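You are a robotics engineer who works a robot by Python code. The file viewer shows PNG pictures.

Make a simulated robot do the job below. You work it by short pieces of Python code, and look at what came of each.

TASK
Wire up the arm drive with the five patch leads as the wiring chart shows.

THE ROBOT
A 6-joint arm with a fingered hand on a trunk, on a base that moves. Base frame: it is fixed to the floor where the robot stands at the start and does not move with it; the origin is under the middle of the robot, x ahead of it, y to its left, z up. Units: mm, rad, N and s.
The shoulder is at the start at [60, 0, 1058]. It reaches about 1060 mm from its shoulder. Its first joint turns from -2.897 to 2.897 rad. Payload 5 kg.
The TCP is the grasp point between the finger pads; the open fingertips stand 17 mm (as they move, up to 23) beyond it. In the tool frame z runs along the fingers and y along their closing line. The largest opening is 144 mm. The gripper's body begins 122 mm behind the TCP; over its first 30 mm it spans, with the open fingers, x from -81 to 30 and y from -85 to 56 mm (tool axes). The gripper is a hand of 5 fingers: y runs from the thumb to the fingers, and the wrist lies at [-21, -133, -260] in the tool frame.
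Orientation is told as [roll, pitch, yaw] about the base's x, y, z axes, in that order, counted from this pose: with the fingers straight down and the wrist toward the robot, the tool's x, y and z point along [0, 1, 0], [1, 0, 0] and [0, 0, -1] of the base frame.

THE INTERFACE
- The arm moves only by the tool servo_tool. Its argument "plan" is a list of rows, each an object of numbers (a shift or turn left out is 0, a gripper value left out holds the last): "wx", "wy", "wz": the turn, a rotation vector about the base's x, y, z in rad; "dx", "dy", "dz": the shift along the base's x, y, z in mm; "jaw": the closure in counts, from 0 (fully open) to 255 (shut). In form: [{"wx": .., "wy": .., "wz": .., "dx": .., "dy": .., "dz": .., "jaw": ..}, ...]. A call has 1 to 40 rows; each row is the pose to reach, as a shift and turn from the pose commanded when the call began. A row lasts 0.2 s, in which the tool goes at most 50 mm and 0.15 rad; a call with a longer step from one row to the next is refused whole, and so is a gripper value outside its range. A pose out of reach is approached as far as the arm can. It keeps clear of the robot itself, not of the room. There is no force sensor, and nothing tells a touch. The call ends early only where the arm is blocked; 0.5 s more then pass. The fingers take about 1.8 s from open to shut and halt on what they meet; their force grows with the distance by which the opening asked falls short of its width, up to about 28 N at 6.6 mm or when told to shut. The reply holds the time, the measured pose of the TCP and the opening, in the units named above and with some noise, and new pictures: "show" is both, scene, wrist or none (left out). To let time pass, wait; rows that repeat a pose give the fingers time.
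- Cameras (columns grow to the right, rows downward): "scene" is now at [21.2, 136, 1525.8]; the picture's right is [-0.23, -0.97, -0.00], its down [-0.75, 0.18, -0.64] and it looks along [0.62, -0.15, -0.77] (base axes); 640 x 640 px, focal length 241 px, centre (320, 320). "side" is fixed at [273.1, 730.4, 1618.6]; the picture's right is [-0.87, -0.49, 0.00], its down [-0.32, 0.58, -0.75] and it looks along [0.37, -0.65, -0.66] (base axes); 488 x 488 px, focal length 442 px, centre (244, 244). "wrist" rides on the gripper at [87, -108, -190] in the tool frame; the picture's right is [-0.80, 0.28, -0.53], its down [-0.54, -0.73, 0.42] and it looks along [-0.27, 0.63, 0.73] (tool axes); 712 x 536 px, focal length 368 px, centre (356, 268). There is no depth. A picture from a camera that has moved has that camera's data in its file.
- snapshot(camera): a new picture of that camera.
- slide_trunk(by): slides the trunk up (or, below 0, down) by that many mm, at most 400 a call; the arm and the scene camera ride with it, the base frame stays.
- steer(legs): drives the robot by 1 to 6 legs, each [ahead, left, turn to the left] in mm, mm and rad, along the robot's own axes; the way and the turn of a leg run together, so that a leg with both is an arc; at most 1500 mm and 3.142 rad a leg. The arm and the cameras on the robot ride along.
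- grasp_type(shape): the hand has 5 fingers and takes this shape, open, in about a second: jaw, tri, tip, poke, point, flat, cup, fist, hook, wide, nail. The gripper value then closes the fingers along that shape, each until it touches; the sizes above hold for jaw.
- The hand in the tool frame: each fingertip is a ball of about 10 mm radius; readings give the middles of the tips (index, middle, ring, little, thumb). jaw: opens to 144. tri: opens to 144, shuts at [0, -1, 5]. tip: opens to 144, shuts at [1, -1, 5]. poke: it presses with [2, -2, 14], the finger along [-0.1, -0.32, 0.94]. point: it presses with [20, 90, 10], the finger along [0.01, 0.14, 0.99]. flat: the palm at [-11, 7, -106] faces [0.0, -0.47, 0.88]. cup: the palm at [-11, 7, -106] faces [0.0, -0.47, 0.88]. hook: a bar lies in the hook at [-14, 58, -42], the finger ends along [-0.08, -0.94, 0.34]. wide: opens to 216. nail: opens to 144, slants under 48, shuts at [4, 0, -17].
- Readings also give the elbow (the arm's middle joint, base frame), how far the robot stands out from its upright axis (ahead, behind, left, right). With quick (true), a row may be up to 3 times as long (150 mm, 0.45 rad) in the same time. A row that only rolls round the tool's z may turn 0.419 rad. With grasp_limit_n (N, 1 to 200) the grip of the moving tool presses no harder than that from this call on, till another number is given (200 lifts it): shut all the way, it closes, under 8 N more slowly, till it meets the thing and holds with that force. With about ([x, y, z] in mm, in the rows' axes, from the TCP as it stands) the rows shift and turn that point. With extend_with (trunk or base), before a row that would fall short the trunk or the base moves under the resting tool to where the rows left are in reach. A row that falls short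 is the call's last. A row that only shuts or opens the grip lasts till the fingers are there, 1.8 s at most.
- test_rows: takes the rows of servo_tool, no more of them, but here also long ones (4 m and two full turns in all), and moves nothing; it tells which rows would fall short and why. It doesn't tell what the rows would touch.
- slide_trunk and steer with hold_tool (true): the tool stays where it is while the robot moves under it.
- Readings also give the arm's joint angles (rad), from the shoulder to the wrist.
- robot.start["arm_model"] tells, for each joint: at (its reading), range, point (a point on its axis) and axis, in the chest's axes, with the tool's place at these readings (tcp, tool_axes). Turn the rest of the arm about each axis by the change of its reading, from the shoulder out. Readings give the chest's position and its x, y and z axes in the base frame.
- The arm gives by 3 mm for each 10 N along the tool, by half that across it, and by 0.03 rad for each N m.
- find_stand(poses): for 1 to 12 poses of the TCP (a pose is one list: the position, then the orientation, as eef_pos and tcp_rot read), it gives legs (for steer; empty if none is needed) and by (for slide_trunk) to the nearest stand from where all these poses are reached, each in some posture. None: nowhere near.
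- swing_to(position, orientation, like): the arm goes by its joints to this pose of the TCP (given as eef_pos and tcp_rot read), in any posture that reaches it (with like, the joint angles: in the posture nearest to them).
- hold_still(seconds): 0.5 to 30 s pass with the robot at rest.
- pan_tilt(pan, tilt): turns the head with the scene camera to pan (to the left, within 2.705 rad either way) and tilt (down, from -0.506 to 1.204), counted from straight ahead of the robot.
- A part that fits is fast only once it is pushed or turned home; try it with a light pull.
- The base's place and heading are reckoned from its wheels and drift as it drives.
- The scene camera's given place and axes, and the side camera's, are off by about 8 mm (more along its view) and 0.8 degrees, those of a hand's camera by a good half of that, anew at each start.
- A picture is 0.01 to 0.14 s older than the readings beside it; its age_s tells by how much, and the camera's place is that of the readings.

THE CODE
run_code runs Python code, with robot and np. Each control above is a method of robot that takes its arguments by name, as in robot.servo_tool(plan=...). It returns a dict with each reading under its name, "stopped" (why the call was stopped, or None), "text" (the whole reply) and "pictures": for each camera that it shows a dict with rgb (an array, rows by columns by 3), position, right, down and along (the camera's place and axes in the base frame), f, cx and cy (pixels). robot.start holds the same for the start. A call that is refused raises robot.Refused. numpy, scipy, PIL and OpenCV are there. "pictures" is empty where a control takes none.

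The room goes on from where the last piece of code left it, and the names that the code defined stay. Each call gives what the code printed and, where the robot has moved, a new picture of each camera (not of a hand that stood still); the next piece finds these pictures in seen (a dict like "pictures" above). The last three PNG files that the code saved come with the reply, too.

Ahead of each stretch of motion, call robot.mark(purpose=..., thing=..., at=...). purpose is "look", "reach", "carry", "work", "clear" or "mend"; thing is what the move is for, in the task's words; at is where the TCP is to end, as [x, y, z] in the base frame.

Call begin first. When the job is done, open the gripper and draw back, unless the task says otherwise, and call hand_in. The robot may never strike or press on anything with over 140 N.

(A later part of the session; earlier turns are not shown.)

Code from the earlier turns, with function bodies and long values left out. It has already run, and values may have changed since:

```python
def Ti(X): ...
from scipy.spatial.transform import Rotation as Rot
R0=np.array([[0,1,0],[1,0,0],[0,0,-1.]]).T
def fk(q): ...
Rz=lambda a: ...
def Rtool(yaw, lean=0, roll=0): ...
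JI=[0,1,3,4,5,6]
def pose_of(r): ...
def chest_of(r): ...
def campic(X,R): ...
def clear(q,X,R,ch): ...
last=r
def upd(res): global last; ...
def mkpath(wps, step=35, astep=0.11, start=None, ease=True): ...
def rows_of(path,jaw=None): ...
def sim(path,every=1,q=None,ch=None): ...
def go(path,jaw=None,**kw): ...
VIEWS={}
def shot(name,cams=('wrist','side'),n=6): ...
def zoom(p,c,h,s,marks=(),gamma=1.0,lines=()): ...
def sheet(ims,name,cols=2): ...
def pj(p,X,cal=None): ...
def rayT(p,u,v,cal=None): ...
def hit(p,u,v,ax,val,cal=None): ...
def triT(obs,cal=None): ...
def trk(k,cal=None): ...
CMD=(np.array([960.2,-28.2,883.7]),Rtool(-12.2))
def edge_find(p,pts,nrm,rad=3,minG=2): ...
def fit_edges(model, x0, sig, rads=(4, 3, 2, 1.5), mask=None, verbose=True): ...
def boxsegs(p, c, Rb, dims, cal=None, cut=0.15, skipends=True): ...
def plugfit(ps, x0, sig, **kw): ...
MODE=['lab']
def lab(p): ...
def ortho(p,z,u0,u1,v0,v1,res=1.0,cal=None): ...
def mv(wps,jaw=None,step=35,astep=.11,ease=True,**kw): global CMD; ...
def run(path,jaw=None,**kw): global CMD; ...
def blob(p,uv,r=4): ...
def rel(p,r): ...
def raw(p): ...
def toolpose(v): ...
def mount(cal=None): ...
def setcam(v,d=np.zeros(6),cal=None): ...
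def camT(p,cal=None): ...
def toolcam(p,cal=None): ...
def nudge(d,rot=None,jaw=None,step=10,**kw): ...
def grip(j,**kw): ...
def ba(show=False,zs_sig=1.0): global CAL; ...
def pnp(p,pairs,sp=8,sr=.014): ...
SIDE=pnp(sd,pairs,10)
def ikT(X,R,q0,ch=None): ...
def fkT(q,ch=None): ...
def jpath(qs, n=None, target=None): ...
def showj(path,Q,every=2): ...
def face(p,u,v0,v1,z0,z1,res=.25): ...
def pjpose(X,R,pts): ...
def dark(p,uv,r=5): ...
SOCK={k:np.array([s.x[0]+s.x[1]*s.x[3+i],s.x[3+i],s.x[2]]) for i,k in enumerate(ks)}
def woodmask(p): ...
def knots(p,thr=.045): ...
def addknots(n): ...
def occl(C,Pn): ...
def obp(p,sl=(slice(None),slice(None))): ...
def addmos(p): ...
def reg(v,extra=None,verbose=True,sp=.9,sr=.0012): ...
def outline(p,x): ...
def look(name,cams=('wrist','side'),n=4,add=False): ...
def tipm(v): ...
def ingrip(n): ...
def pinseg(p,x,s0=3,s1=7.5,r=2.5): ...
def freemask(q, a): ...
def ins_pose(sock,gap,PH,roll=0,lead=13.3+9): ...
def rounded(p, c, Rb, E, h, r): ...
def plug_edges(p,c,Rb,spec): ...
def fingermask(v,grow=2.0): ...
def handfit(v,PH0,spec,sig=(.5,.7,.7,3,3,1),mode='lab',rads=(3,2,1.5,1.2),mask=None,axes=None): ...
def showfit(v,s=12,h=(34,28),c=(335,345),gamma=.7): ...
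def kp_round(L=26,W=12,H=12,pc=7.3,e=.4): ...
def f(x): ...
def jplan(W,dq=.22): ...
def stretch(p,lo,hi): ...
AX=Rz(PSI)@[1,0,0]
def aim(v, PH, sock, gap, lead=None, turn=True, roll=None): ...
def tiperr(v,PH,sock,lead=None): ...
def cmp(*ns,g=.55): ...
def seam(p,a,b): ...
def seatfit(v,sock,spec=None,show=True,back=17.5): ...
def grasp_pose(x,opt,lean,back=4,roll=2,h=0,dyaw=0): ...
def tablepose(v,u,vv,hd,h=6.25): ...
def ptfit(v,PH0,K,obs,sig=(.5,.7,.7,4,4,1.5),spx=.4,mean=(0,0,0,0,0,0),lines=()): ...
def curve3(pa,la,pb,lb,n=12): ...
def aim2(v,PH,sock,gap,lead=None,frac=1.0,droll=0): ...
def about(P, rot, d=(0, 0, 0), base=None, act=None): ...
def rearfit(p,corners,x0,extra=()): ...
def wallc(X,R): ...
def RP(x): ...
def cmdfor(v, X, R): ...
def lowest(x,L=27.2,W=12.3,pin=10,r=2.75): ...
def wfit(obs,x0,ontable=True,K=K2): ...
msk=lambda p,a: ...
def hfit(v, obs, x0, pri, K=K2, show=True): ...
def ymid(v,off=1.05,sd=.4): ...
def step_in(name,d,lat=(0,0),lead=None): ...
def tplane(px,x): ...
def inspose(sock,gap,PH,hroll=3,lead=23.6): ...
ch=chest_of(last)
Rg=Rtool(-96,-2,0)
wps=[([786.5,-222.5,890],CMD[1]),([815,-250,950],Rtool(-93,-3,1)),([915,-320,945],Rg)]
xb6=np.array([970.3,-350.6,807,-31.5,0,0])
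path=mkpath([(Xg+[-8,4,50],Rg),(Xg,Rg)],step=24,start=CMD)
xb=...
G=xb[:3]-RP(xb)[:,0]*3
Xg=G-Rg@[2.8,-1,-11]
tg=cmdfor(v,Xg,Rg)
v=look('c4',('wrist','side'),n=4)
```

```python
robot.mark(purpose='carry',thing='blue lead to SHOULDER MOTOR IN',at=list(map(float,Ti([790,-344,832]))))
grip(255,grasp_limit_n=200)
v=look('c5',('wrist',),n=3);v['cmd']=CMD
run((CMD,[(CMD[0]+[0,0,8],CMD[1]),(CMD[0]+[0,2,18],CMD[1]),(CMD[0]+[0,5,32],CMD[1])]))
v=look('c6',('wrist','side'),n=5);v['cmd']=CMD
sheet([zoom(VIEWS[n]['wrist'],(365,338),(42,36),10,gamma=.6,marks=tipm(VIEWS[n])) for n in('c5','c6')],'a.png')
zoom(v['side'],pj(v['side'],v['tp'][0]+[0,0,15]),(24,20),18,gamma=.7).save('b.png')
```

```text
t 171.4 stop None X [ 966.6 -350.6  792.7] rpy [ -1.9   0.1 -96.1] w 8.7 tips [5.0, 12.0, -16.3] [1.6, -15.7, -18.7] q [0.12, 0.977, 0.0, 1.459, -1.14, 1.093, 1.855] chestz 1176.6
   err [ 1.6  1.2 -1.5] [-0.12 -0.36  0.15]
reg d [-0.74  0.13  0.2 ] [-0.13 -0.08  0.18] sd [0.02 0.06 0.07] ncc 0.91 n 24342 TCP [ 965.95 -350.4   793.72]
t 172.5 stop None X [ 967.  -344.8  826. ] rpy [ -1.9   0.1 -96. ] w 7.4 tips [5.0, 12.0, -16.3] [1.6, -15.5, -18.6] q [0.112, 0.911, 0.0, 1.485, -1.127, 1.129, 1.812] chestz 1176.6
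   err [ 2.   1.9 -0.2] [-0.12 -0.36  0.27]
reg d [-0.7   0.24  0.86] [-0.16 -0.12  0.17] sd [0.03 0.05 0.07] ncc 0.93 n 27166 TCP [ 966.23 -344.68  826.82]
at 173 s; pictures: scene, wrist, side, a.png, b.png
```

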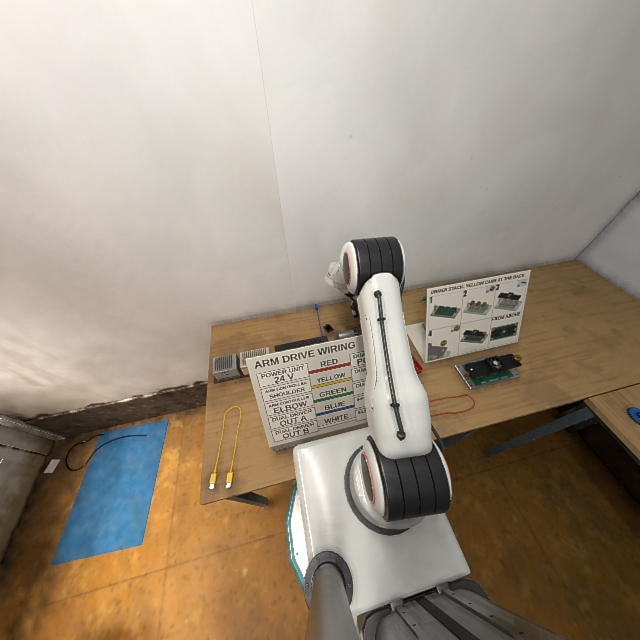

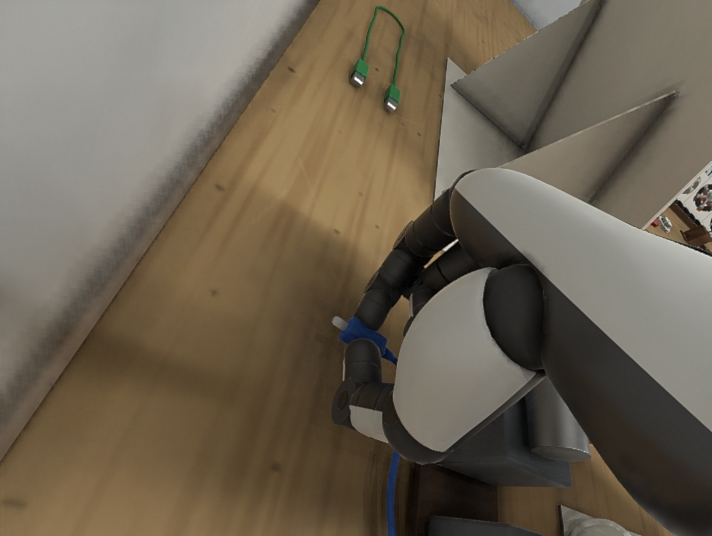

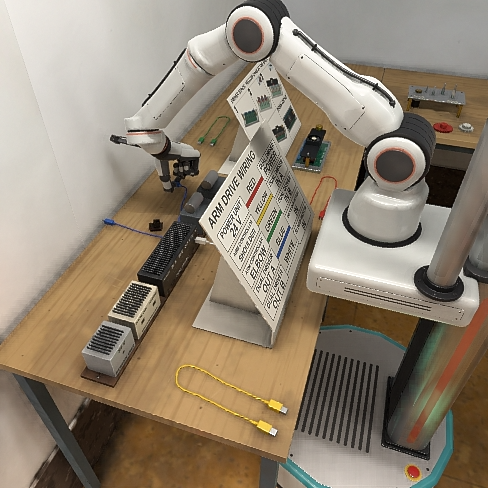

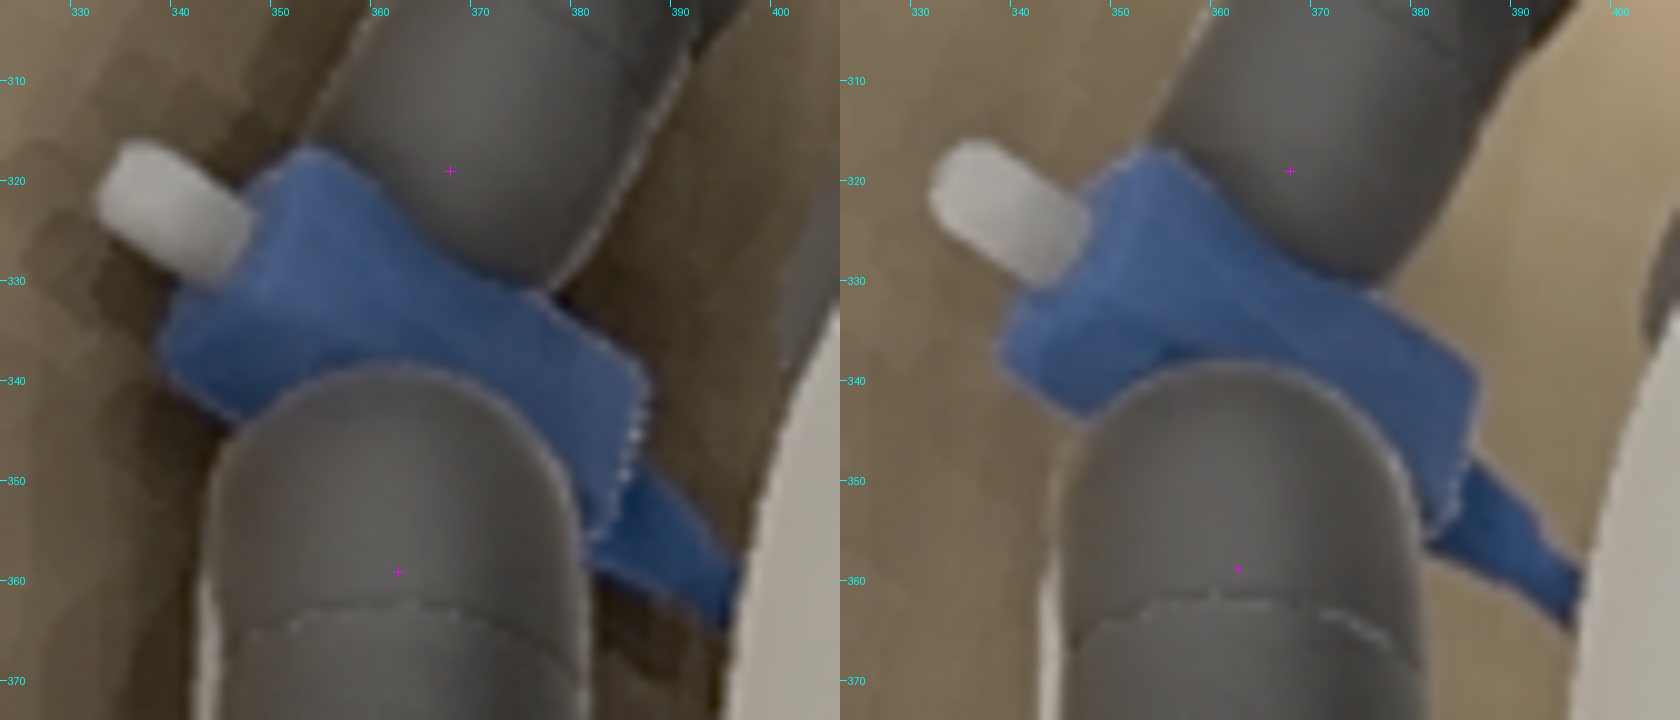

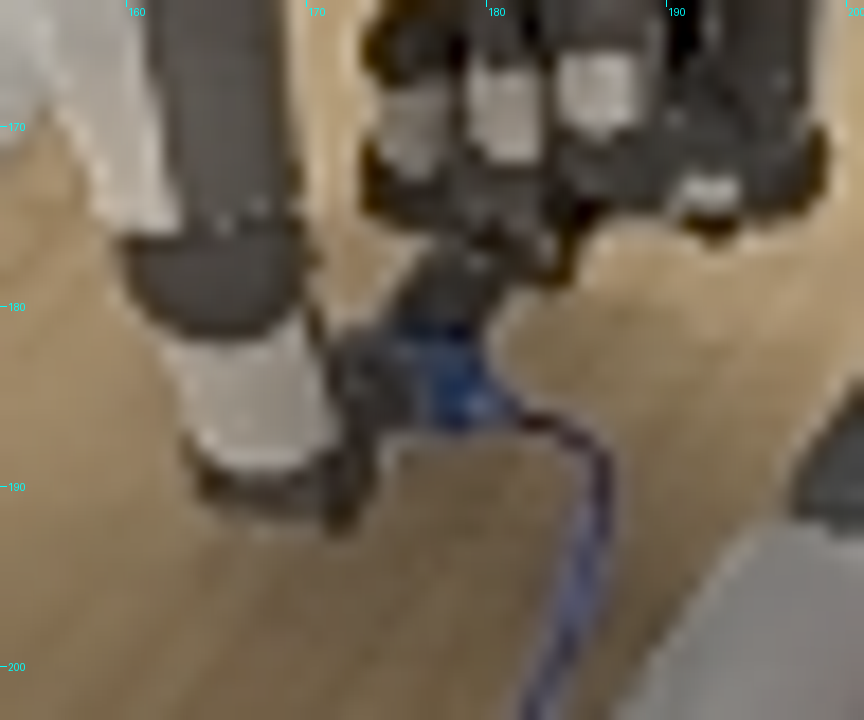

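```python
v5=VIEWS['c5'];X5,R5=v5['tp']
obs={'tip':(336,320.4),'TFF':(354.3,317.2),'BFN':(339.3,337.3),'TRF':(387.5,339.3),'TRN':(382.4,355.5,.6)}
PH=hfit(v5,obs,[5,-1,-12.5,0,2,0],lambda x,c,Rb:[((X5+R5@c)[2]-806.5)/.4,(R5@Rb[:,0])[2]/.025,x[5]/5])
PHb=PH
zoom(v5['wrist'],(365,338),(42,36),10,gamma=.6,marks=v5['marks']).save('a.png')
for hr in (0,10,20):
    for g in (14,-5):
        X,R=inspose(SOCK['m2'],g,PH,hr);q,e=ikT(X,R,[0,.5,0,2.2,-1.08,.9,2.2]);print(hr,g,Rot.from_matrix(R@R0.T).as_euler('xyz',degrees=True).round(1),q[JI],round(e),clear(q,X,R,ch))
```

```text
x [  2.47   0.21 -12.84  -1.84   1.03  -3.07] sd [0.2 0.3 0.4 1.  1.1 2.5] res [ 0.4  0.1  1.  -0.2 -1.3  0.6  0.2 -0.2 -0.2 -0.4 -0.1 -0.6 -0.6] 
 axis-mid [-0.    2.09  4.65] tip [ 23.76   0.89 -13.22]
0 14 [ -1.    0.  -87.6] [ 0.17  0.54  2.24 -1.48  0.77  2.32] 0 {'chart1': (54, 74, 203), 'rib1': (110, 98, 195)}
0 -5 [ -1.    0.  -87.6] [ 0.16  0.56  2.19 -1.44  0.79  2.27] 0 {'chart1': (70, 92, 220), 'rib1': (128, 116, 213)}
10 14 [ -0.7  10.  -87.6] [ 0.28  0.5   2.23 -1.22  0.6   2.07] 0 {'chart1': (59, 69, 196), 'rib1': (122, 114, 202)}
10 -5 [ -0.7  10.  -87.6] [ 0.27  0.53  2.17 -1.17  0.62  2.02] 0 {'chart1': (75, 88, 213)}
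20 14 [ -0.4  20.  -87.5] [ 0.39  0.49  2.18 -0.82  0.5   1.64] 0 {'chart1': (63, 69, 192)}
20 -5 [ -0.4  20.  -87.5] [ 0.37  0.52  2.13 -0.79  0.53  1.61] 0 {'chart1': (79, 88, 209)}
at 173 s; pictures: a.png
```

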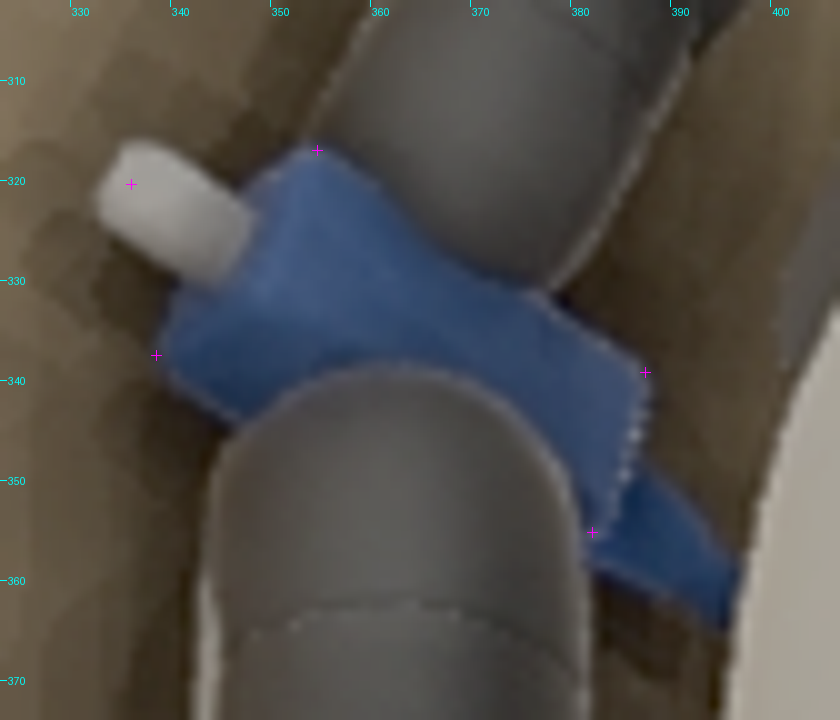

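```python
Ra=Rtool(-82,0,0)
wps=[([960,-300,872],Rtool(-93,-1,0)),([955,-235,910],Rtool(-88,0,0)),([942,-145,1000],Ra),([958,-114,1100],Ra),([972,-130,1170],Ra),([988,-220,1212],Ra),([978,-305,1222],Ra)]
path=mkpath(wps,step=30,start=CMD);print(len(path[1]));sim(path,4)
run(path)
v=look('c7',('wrist','side'),n=4);v['cmd']=CMD
sheet([zoom(v['side'],(175,170),(70,70),6),zoom(v['wrist'],(300,380),(140,140),3)],'a.png')
```

```text
25
0 [ 964. -335.  839.] [ 0.1   0.87  1.51 -1.12  1.14  1.8 ] 0 {'wall': (149, 149, 46)}
4 [ 958. -275.  887.] [-0.    0.73  1.63 -1.12  1.16  1.81] 0 {'wall': (171, 171, 64)}
8 [ 948. -186.  950.] [-0.16  0.58  1.7  -1.1   1.25  1.76] 0 {'wall': (198, 189, 88)}
12 [ 950. -120. 1060.] [-0.27  0.45  1.6  -1.11  1.5   1.54] 0 {'wall': (202, 188, 92)}
16 [ 975. -137. 1178.] [-0.23  0.42  1.35 -1.19  1.77  1.22] 0 {'wall': (178, 163, 67)}
20 [ 988. -232. 1214.] [-0.07  0.41  1.28 -1.18  1.73  1.06] 0 {'wall': (165, 150, 54)}
24 [ 978. -305. 1222.] [ 0.06  0.38  1.31 -1.14  1.63  1.  ] 0 {'wall': (175, 160, 64)}
t 178.0 stop None X [ 980.6 -305.8 1220.6] rpy [  0.4   0.2 -81.8] w 7.6 tips [5.0, 12.0, -16.3] [3.7, -15.7, -17.7] q [0.059, 0.377, 0.0, 1.311, -1.127, 1.62, 1.009] chestz 1176.6
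   err [ 2.6 -0.8 -1.4] [ 0.23 -0.37  0.18]
reg d [-0.54  0.8   1.39] [-0.09 -0.15  0.05] sd [0.29 0.34 0.17] ncc 0.94 n 34860 TCP [ 979.4  -304.91 1222.11]
at 181 s; pictures: scene, wrist, side, a.png
```

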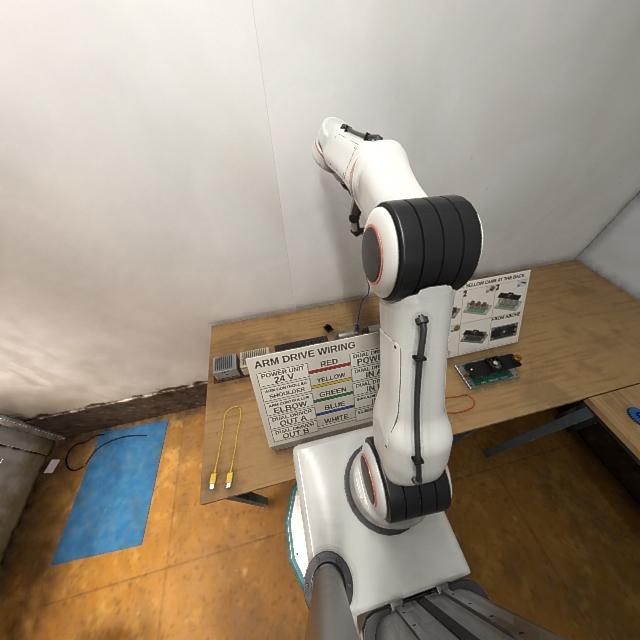

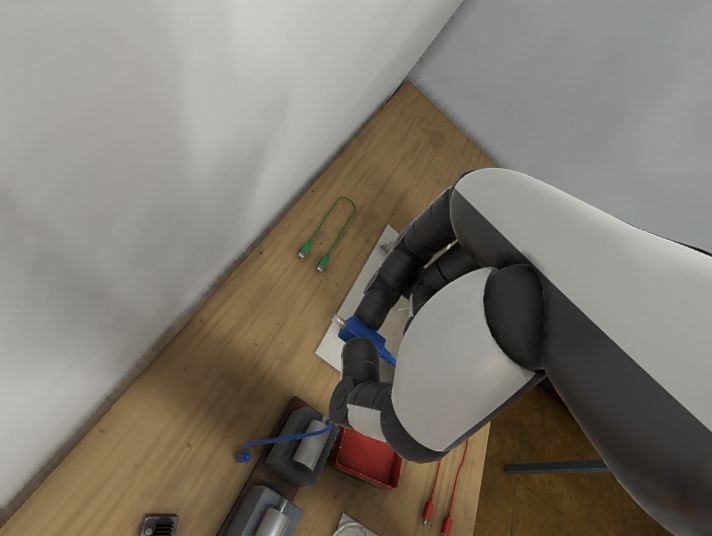

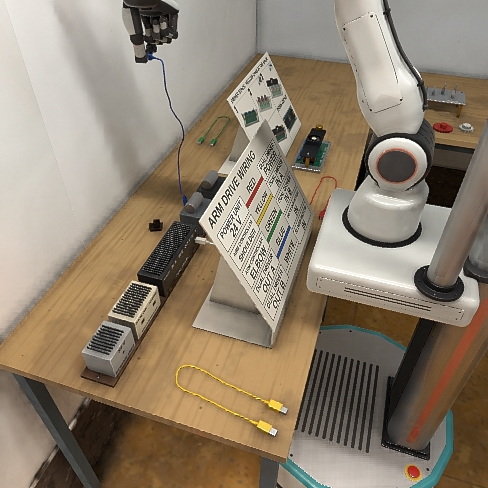

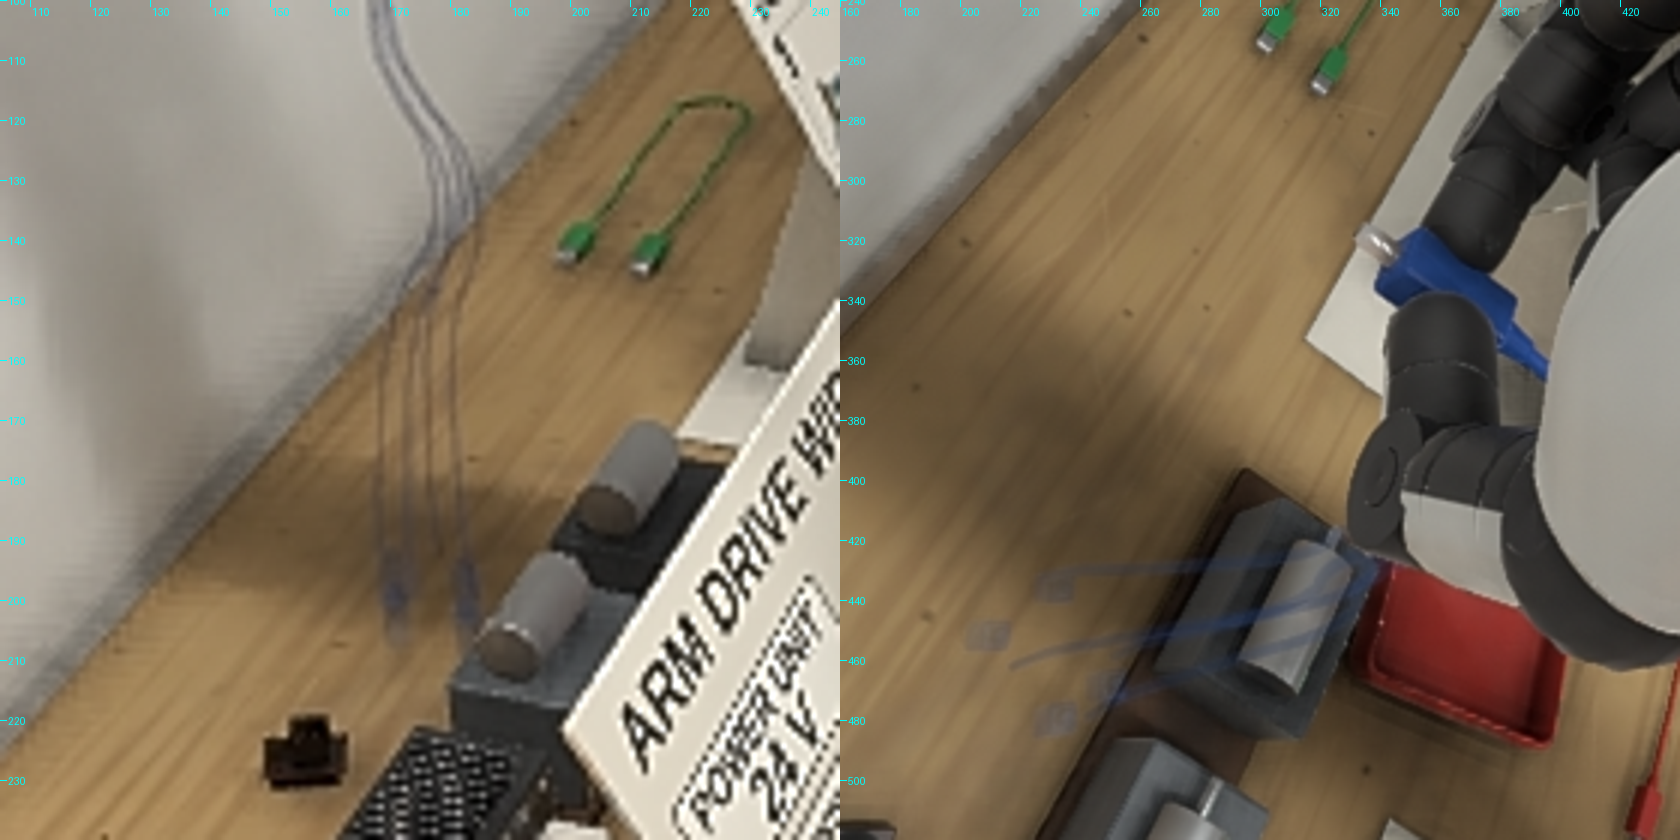

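```python
ims=[]
for k in range(4):
    ps=robot.snapshot(camera='side')['pictures']['side'];ps['CM']=SIDE
    a=ps['rgb'].astype(int);m=(a[...,2]-a[...,0]>35)&(a[...,2]-a[...,1]>25);m[:150]=0;m[215:]=0;m[:,200:]=0;m[:,:150]=0
    ys,xs=np.nonzero(m);yb=ys.max();xb_=xs[ys>=yb-3].mean();print(xb_,yb,hit(ps,xb_+.5,yb+1,1,-308).round())
    ims.append(zoom(ps,(175,190),(30,30),7))
sheet(ims,'a.png',cols=4)
```

```text
171.11111111111111 201 [ 972. -308.  797.]
175.0909090909091 207 [ 961. -308.  776.]
182.88888888888889 206 [ 934. -308.  787.]
177.85714285714286 200 [ 949. -308.  806.]
at 186 s; pictures: a.png
```

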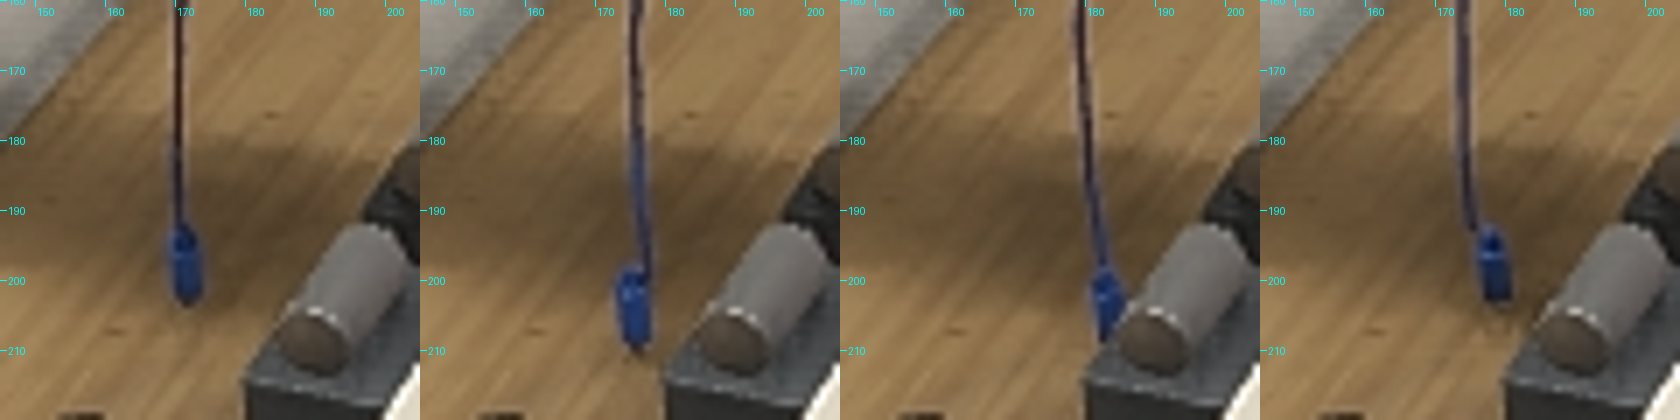

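```python
v=VIEWS['c7'];c=triT([(v['wrist'],229,456),(v['side'],177,201)]);print(c,c-v['tp'][0])
Ra=Rtool(-58,6,-6)
off=Rz(24)@((c-v['tp'][0])*[1,1,0]);T0=np.array([992,-272,0])-off;print(T0)
zt=1222-(c[2]-23.6-800);print(zt)
T0[2]=zt-3
wps=[(T0+[-3,-4,22],Ra),(T0,Ra),(T0+[-40,-12,-35],Rtool(-66,4,-4)),([900,-288,zt-105],Rtool(-82,0,0)),([815,-288,1000],Rtool(-90,-3,2))]
path=mkpath(wps,step=22,start=CMD);print(len(path[1]));sim(path,3);print(wallc(T0,Ra))
```

```text
[ 935.3  -278.75  830.89] [ -44.1    26.16 -391.22]
[1042.93 -277.96    0.  ]
1214.7102719253076
23
0 [ 992. -301. 1226.] [ 0.05  0.38  1.3  -1.12  1.58  0.99] 0 {'wall': (173, 150, 61)}
3 [1026. -289. 1233.] [ 0.04  0.36  1.33 -1.05  1.36  0.97] 0 {'wall': (180, 128, 65)}
6 [1043. -278. 1213.] [ 0.04  0.32  1.45 -1.    1.11  1.02] 0 {'wall': (194, 121, 80)}
9 [ 994. -290. 1170.] [ 0.04  0.29  1.58 -1.06  1.2   1.16] 0 {'wall': (211, 160, 96)}
12 [ 930. -288. 1132.] [ 0.03  0.23  1.74 -1.09  1.28  1.3 ] 0 {}
15 [ 879. -288. 1089.] [ 0.03  0.2   1.88 -1.09  1.3   1.42] 0 {}
18 [ 845. -288. 1047.] [ 0.04  0.19  1.99 -1.08  1.25  1.54] 0 {}
21 [ 821. -288. 1011.] [ 0.04  0.22  2.06 -1.07  1.2   1.63] 0 {'chart1': (202, 124, 247)}
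22 [ 815. -288. 1000.] [ 0.04  0.23  2.08 -1.07  1.18  1.66] 0 {'chart1': (192, 118, 239)}
(np.float64(194.96989970145376), np.float64(81.05977731175062), np.float64(34.225352371051486), np.float64(1397.5687596215598))
at 186 s; pictures: none, as the robot has not moved
```

```python
run(path)
v=look('c8',('wrist','side'),n=4);v['cmd']=CMD
sheet([zoom(v['side'],(185,185),(50,50),8),zoom(v['wrist'],(260,360),(160,130),3)],'a.png')
```

```text
t 195.1 stop None X [ 818.6 -288.7 1000.7] rpy [ -2.4   1.9 -90.2] w 7.6 tips [5.0, 12.0, -16.3] [4.2, -15.7, -18.9] q [0.042, 0.229, 0.0, 2.079, -1.072, 1.176, 1.672] chestz 1177.9
   err [ 3.6 -0.7  0.7] [-0.11 -0.59 -0.16]
reg d [-1.46  1.49 -0.04] [-0.12 -0.11  0.05] sd [0.11 0.13 0.11] ncc 0.93 n 35010 TCP [ 816.96 -286.57 1000.47]
at 195 s; pictures: scene, wrist, side, a.png
```

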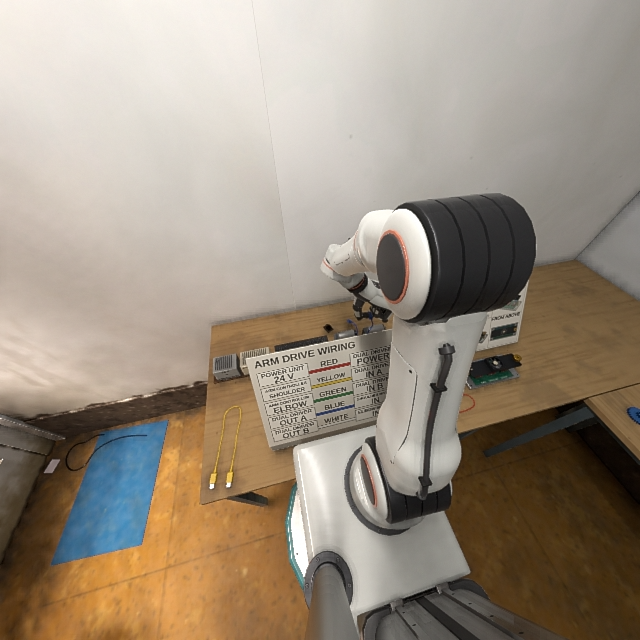

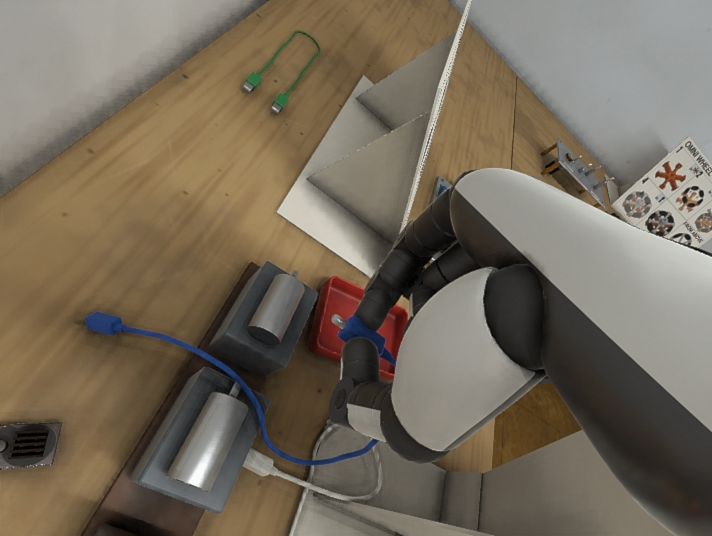

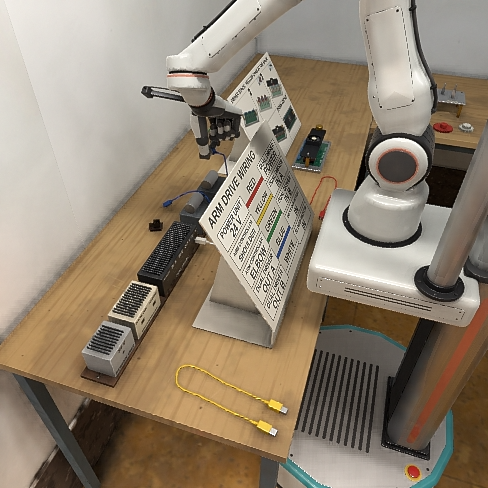

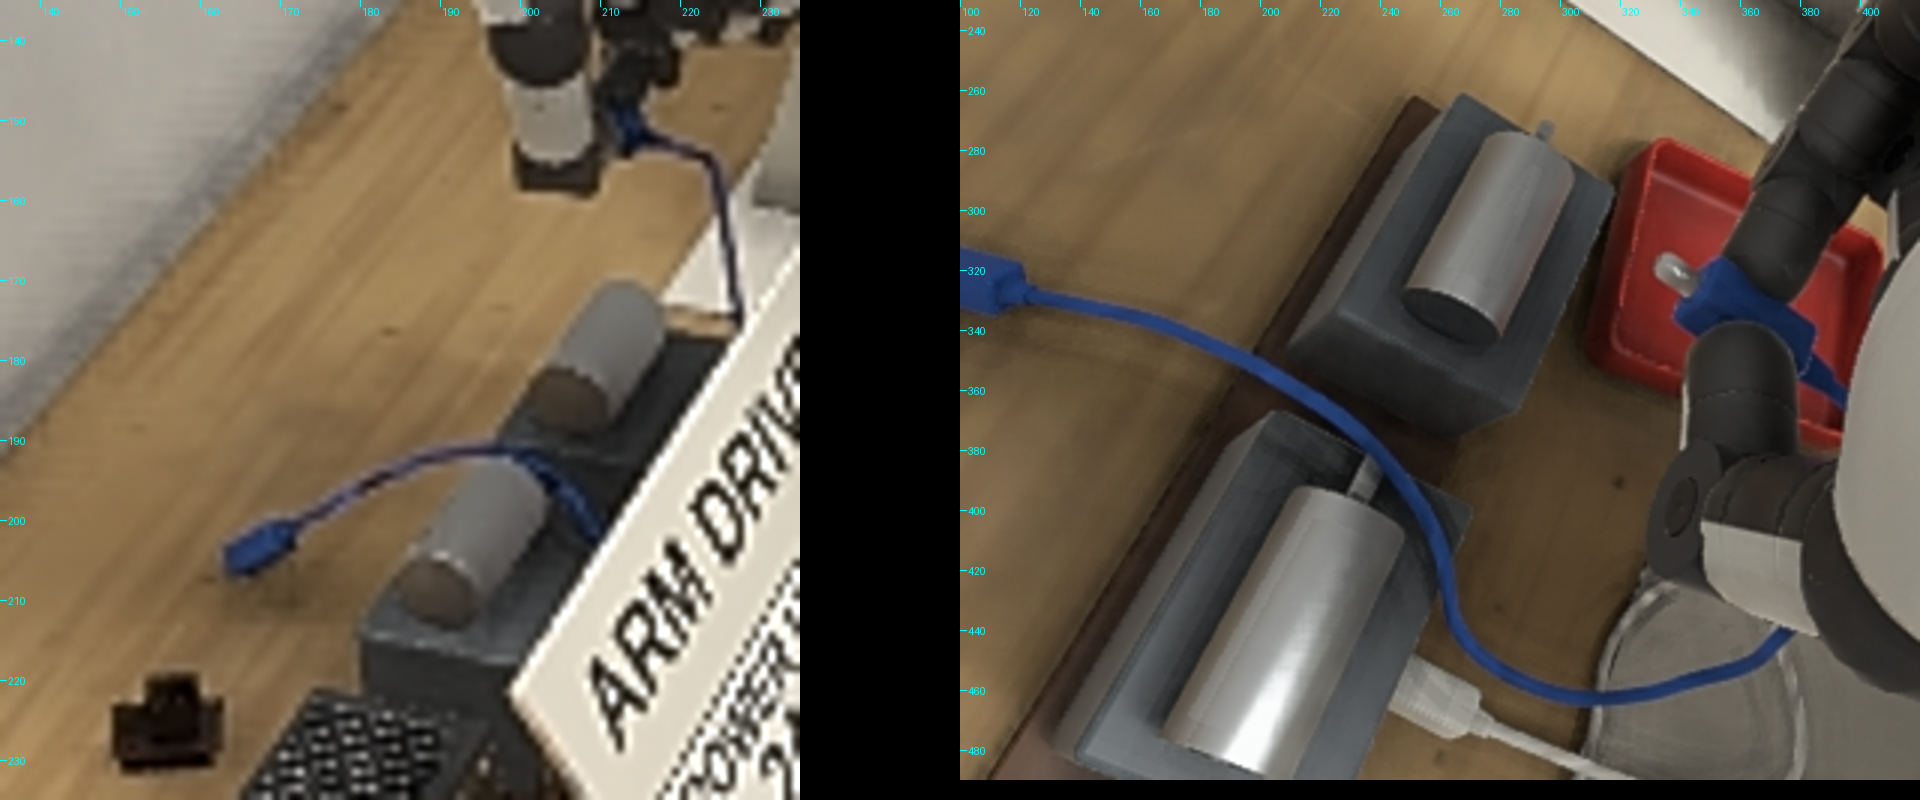

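```python
v=VIEWS['c8']
print(curve3(v['wrist'],[(122,327),(160,335),(200,352),(235,377),(255,402),(262,425)],v['side'],[(172,201),(180,196),(190,192),(198,191),(204,194),(210,202)],8).round(1))
print(triT([(v['wrist'],103,323),(v['side'],167,203.5)]))
pw=v['wrist']
for n,px,z in [('m1 top back right',(206,367),869),('m1 top front right',(271,402),869),('m2 top back left',(226,334),869),('m2 top front left',(286,366),869),('shaft tip',(236,382),889),('cord',(262,425),871),('cord',(275,452),880),('cord',(310,462),900)]: print(n,hit(pw,*px,2,z).round())
```

```text
[[ 951.7 -274.9  828.9    0.1]
 [ 931.6 -276.1  845.9    0.1]
 [ 911.7 -275.6  860.8    0.1]
 [ 891.9 -273.4  874.8    0. ]
 [ 872.3 -268.4  885.9    0.2]
 [ 853.2 -262.7  893.2    0.1]
 [ 832.3 -256.2  887.     0. ]
 [ 815.6 -243.7  881.5    0. ]]
[ 967.75 -273.14  817.12]
m1 top back right [ 877. -267.  869.]
m1 top front right [ 813. -266.  869.]
m2 top back left [ 877. -300.  869.]
m2 top front left [ 814. -301.  869.]
shaft tip [ 853. -262.  889.]
cord [ 812. -246.  871.]
cord [ 795. -230.  880.]
cord [ 772. -231.  900.]
at 195 s; pictures: none, as the robot has not moved
```

```python
Rq=Rtool(-90,-3,6)
wps=[([812,-345,1003],Rq),([795,-356,965],Rq),([778,-352,905],Rq)]
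path=mkpath(wps,step=24,start=CMD);sim(path,2)
run(path)
v=look('c9',('wrist','side'),n=4);v['cmd']=CMD
sheet([zoom(v['side'],(185,190),(50,50),8)],'a.png')
```

```text
0 [ 815. -307. 1002.] [ 0.1   0.23  2.07 -1.05  1.15  1.62] 0 {'chart1': (194, 118, 240)}
2 [ 812. -344. 1003.] [ 0.21  0.23  2.05 -0.99  1.08  1.52] 0 {'chart1': (198, 117, 240)}
4 [ 793. -356.  958.] [ 0.24  0.27  2.13 -1.03  0.95  1.63] 0 {'chart1': (152, 98, 210)}
6 [ 781. -354.  919.] [ 0.25  0.33  2.18 -1.08  0.87  1.77] 0 {'chart1': (117, 87, 196)}
7 [ 778. -352.  905.] [ 0.24  0.36  2.19 -1.1   0.84  1.82] 0 {'chart1': (106, 85, 193)}
t 197.2 stop None X [ 780.3 -351.8  904.7] rpy [ -2.6   5.9 -90.1] w 7.6 tips [5.0, 12.0, -16.3] [4.2, -15.7, -18.9] q [0.241, 0.353, 0.0, 2.194, -1.11, 0.831, 1.833] chestz 1177.9
   err [ 2.3  0.2 -0.3] [-0.09 -0.44  0.14]
reg d [-0.5   1.38 -0.71] [-0.16 -0.1   0.07] sd [0.04 0.09 0.04] ncc 0.93 n 27490 TCP [ 779.16 -350.33  904.48]
at 197 s; pictures: scene, wrist, side, a.png
```

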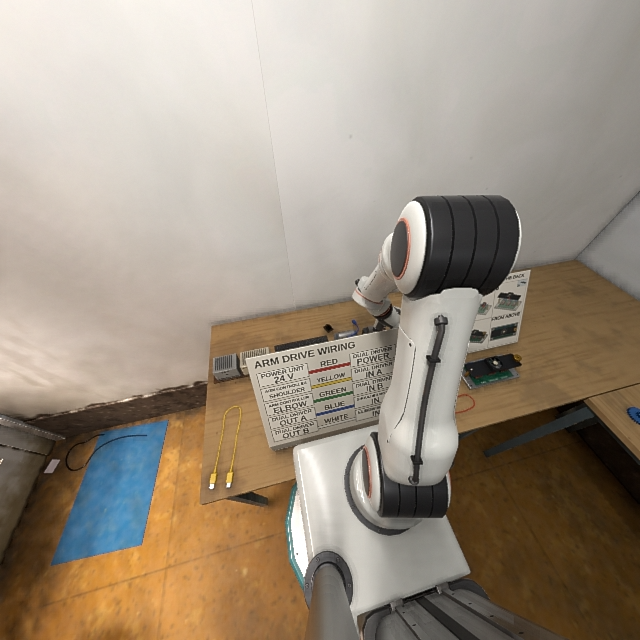

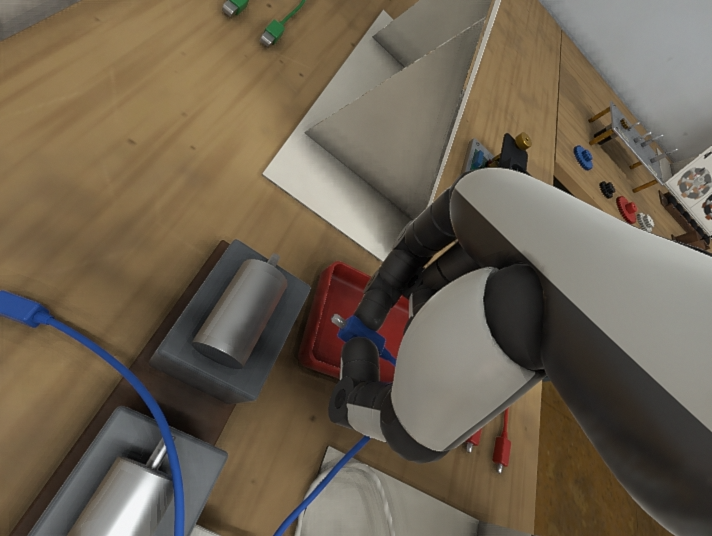

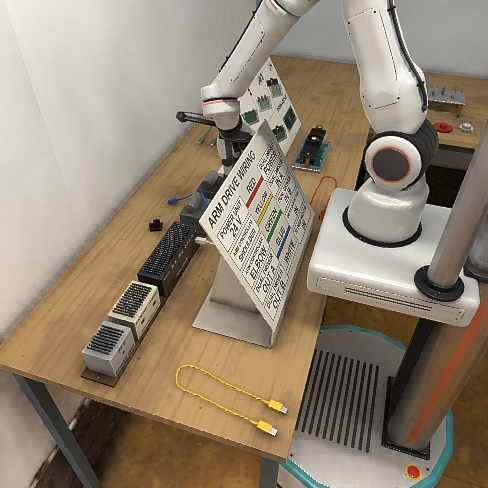

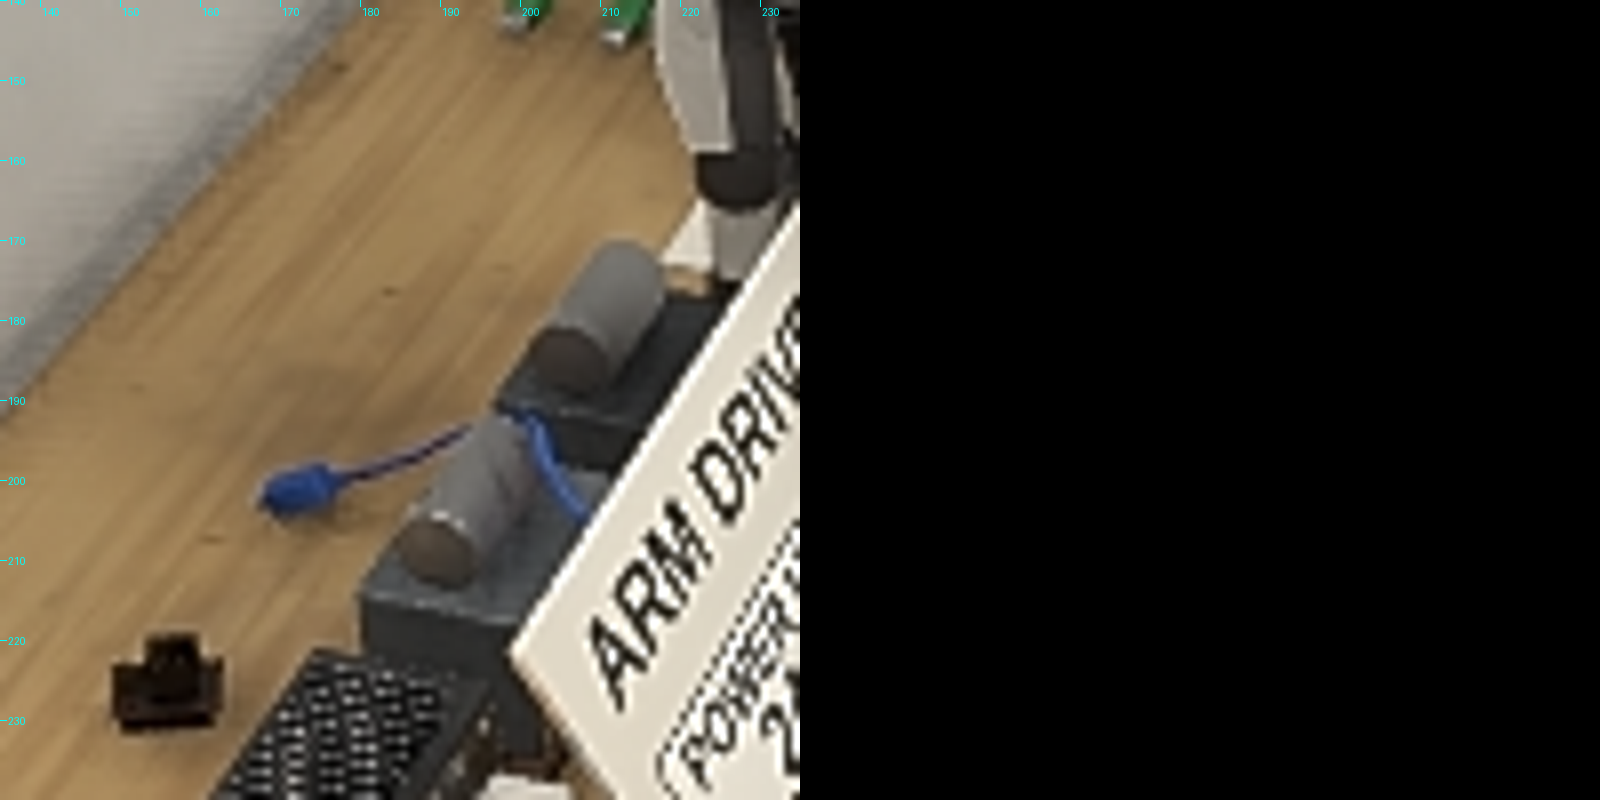

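```python
sheet([zoom(VIEWS[n]['wrist'],(362,337),(34,26),13,gamma=.7,marks=VIEWS['c5']['marks']) for n in('c9','c5')],'a.png')
```

```text
at 197 s; pictures: a.png
```

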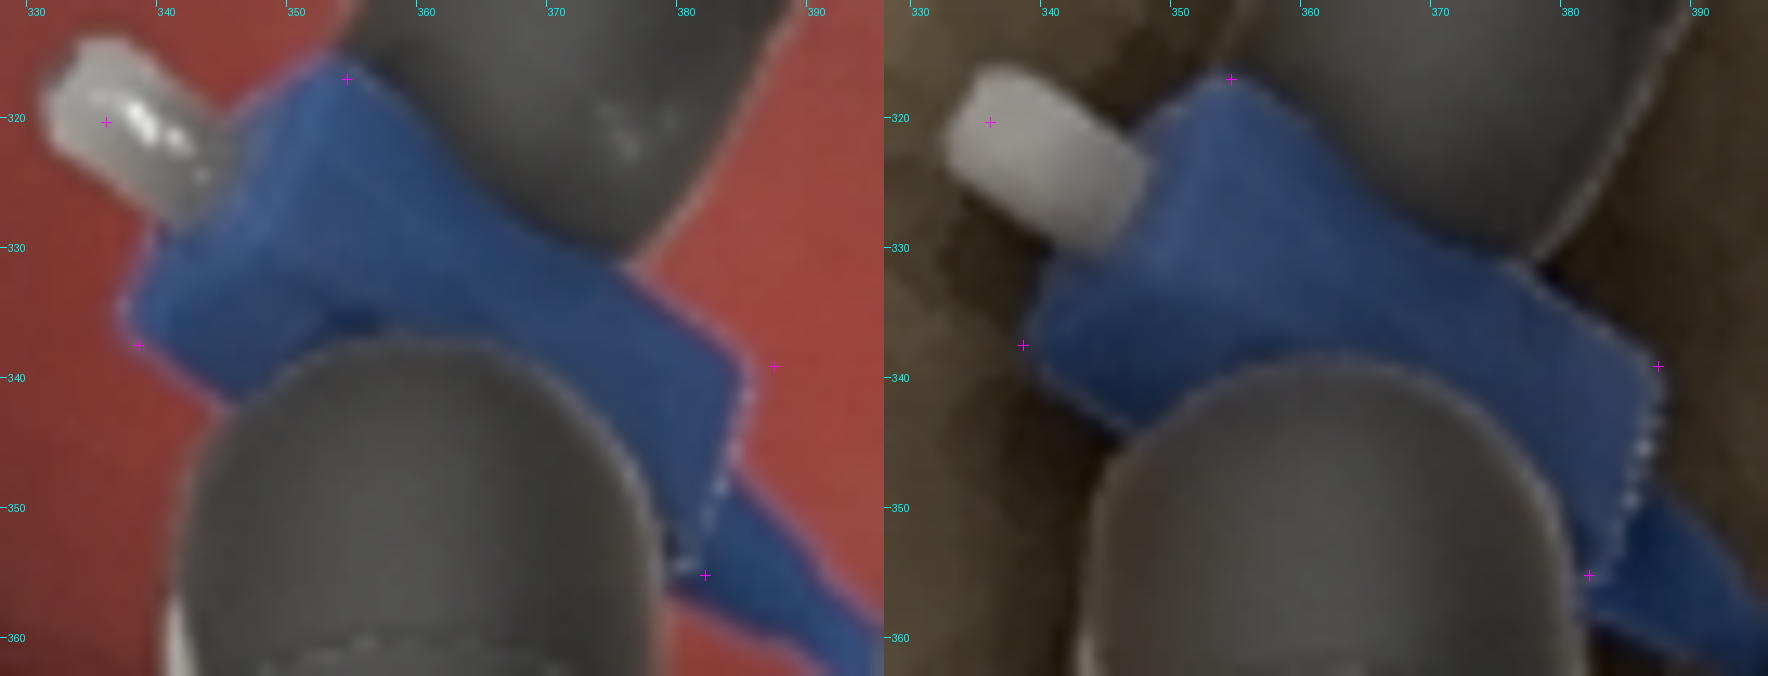

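```python
v=VIEWS['c9']
obs={'tip':(334.7,318.2),'TFF':(353.4,315.5),'BFN':(337.6,334.8),'TRF':(385.8,338.7),'TRN':(380.8,354.6,.6)}
PH=hfit(v,obs,[3.5,0,-12.8,-3,1,-3],lambda x,c,Rb:[(x[2]+12.9)/.3,(x[4]-1.0)/1.2,(x[5]+3)/2])
S_=SOCK['m2']
def tippose(sock,gap,PH,R,lead=23.6): return sock-AX*gap-R@(PH[0]+PH[1][:,0]*lead),R
Ri=Rtool(-89,-2.3,8);Xi,_=tippose(S_,9,PH,Ri);print(Xi,Ri@PH[1][:,0])
tg=cmdfor(v,Xi,Ri)
path=mkpath([(tg[0]+[-1,-2,35],tg[1]),tg],step=18,start=CMD);sim(path,2)
for n,P in [('DIP',[4,34,-25]),('PIP',[6,57,-55]),('midPIP',[-12,50,-45]),('thumbIP',[3,-46,-29])]: print(n,(Xi+Ri@P).round())
```

```text
x [  3.79   0.49 -12.88  -3.72   0.97  -3.59] sd [0.2 0.3 0.3 0.9 1.  1.7] res [ 0.6 -0.3  0.5 -0.5 -1.   1.3  0.8 -0.3 -1.  -0.4  0.1 -0.  -0.3] 
 axis-mid [-0.    2.39  4.71] tip [ 25.04   1.87 -13.24]
[ 776.27 -340.32  830.23] [ 1.   -0.05 -0.03]
0 [ 776. -349.  894.] [ 0.24  0.37  2.2  -1.11  0.81  1.85] 0 {'chart1': (99, 83, 192)}
2 [ 774. -343.  859.] [ 0.25  0.45  2.2  -1.14  0.73  1.94] 0 {'chart1': (80, 81, 197)}
4 [ 775. -342.  831.] [ 0.25  0.52  2.19 -1.2   0.69  2.04] 0 {'chart1': (71, 84, 208), 'rib1': (132, 122, 212)}
DIP [ 782. -377.  850.]
PIP [ 785. -404.  876.]
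midPIP [ 767. -396.  868.]
thumbIP [ 780. -299.  865.]
at 197 s; pictures: none, as the robot has not moved
```

```python
run(path)
v=look('c10',('wrist',),n=6);v['cmd']=CMD;print(tiperr(v,PH,S_),v['tp'][0]-CMD[0])
sheet([zoom(VIEWS[n]['wrist'],(362,337),(34,26),13,gamma=.7,marks=VIEWS['c9']['marks']) for n in('c10','c9')],'a.png')
```

```text
t 198.5 stop None X [ 775.7 -340.4  829.9] rpy [ -2.6   8.1 -89.6] w 7.6 tips [5.0, 12.0, -16.3] [4.2, -15.7, -18.9] q [0.243, 0.525, 0.0, 2.187, -1.201, 0.689, 2.047] chestz 1177.9
   err [ 0.6  1.6 -0.9] [-0.09 -0.17  0.05]
reg d [-0.21  0.73 -0.07] [-0.09 -0.06  0.07] sd [0.04 0.1  0.05] ncc 0.88 n 17236 TCP [ 775.91 -340.24  830.13]
[-9.31 -0.08 -0.24] [ 0.8   1.75 -0.62]
at 199 s; pictures: scene, wrist, side, a.png
```

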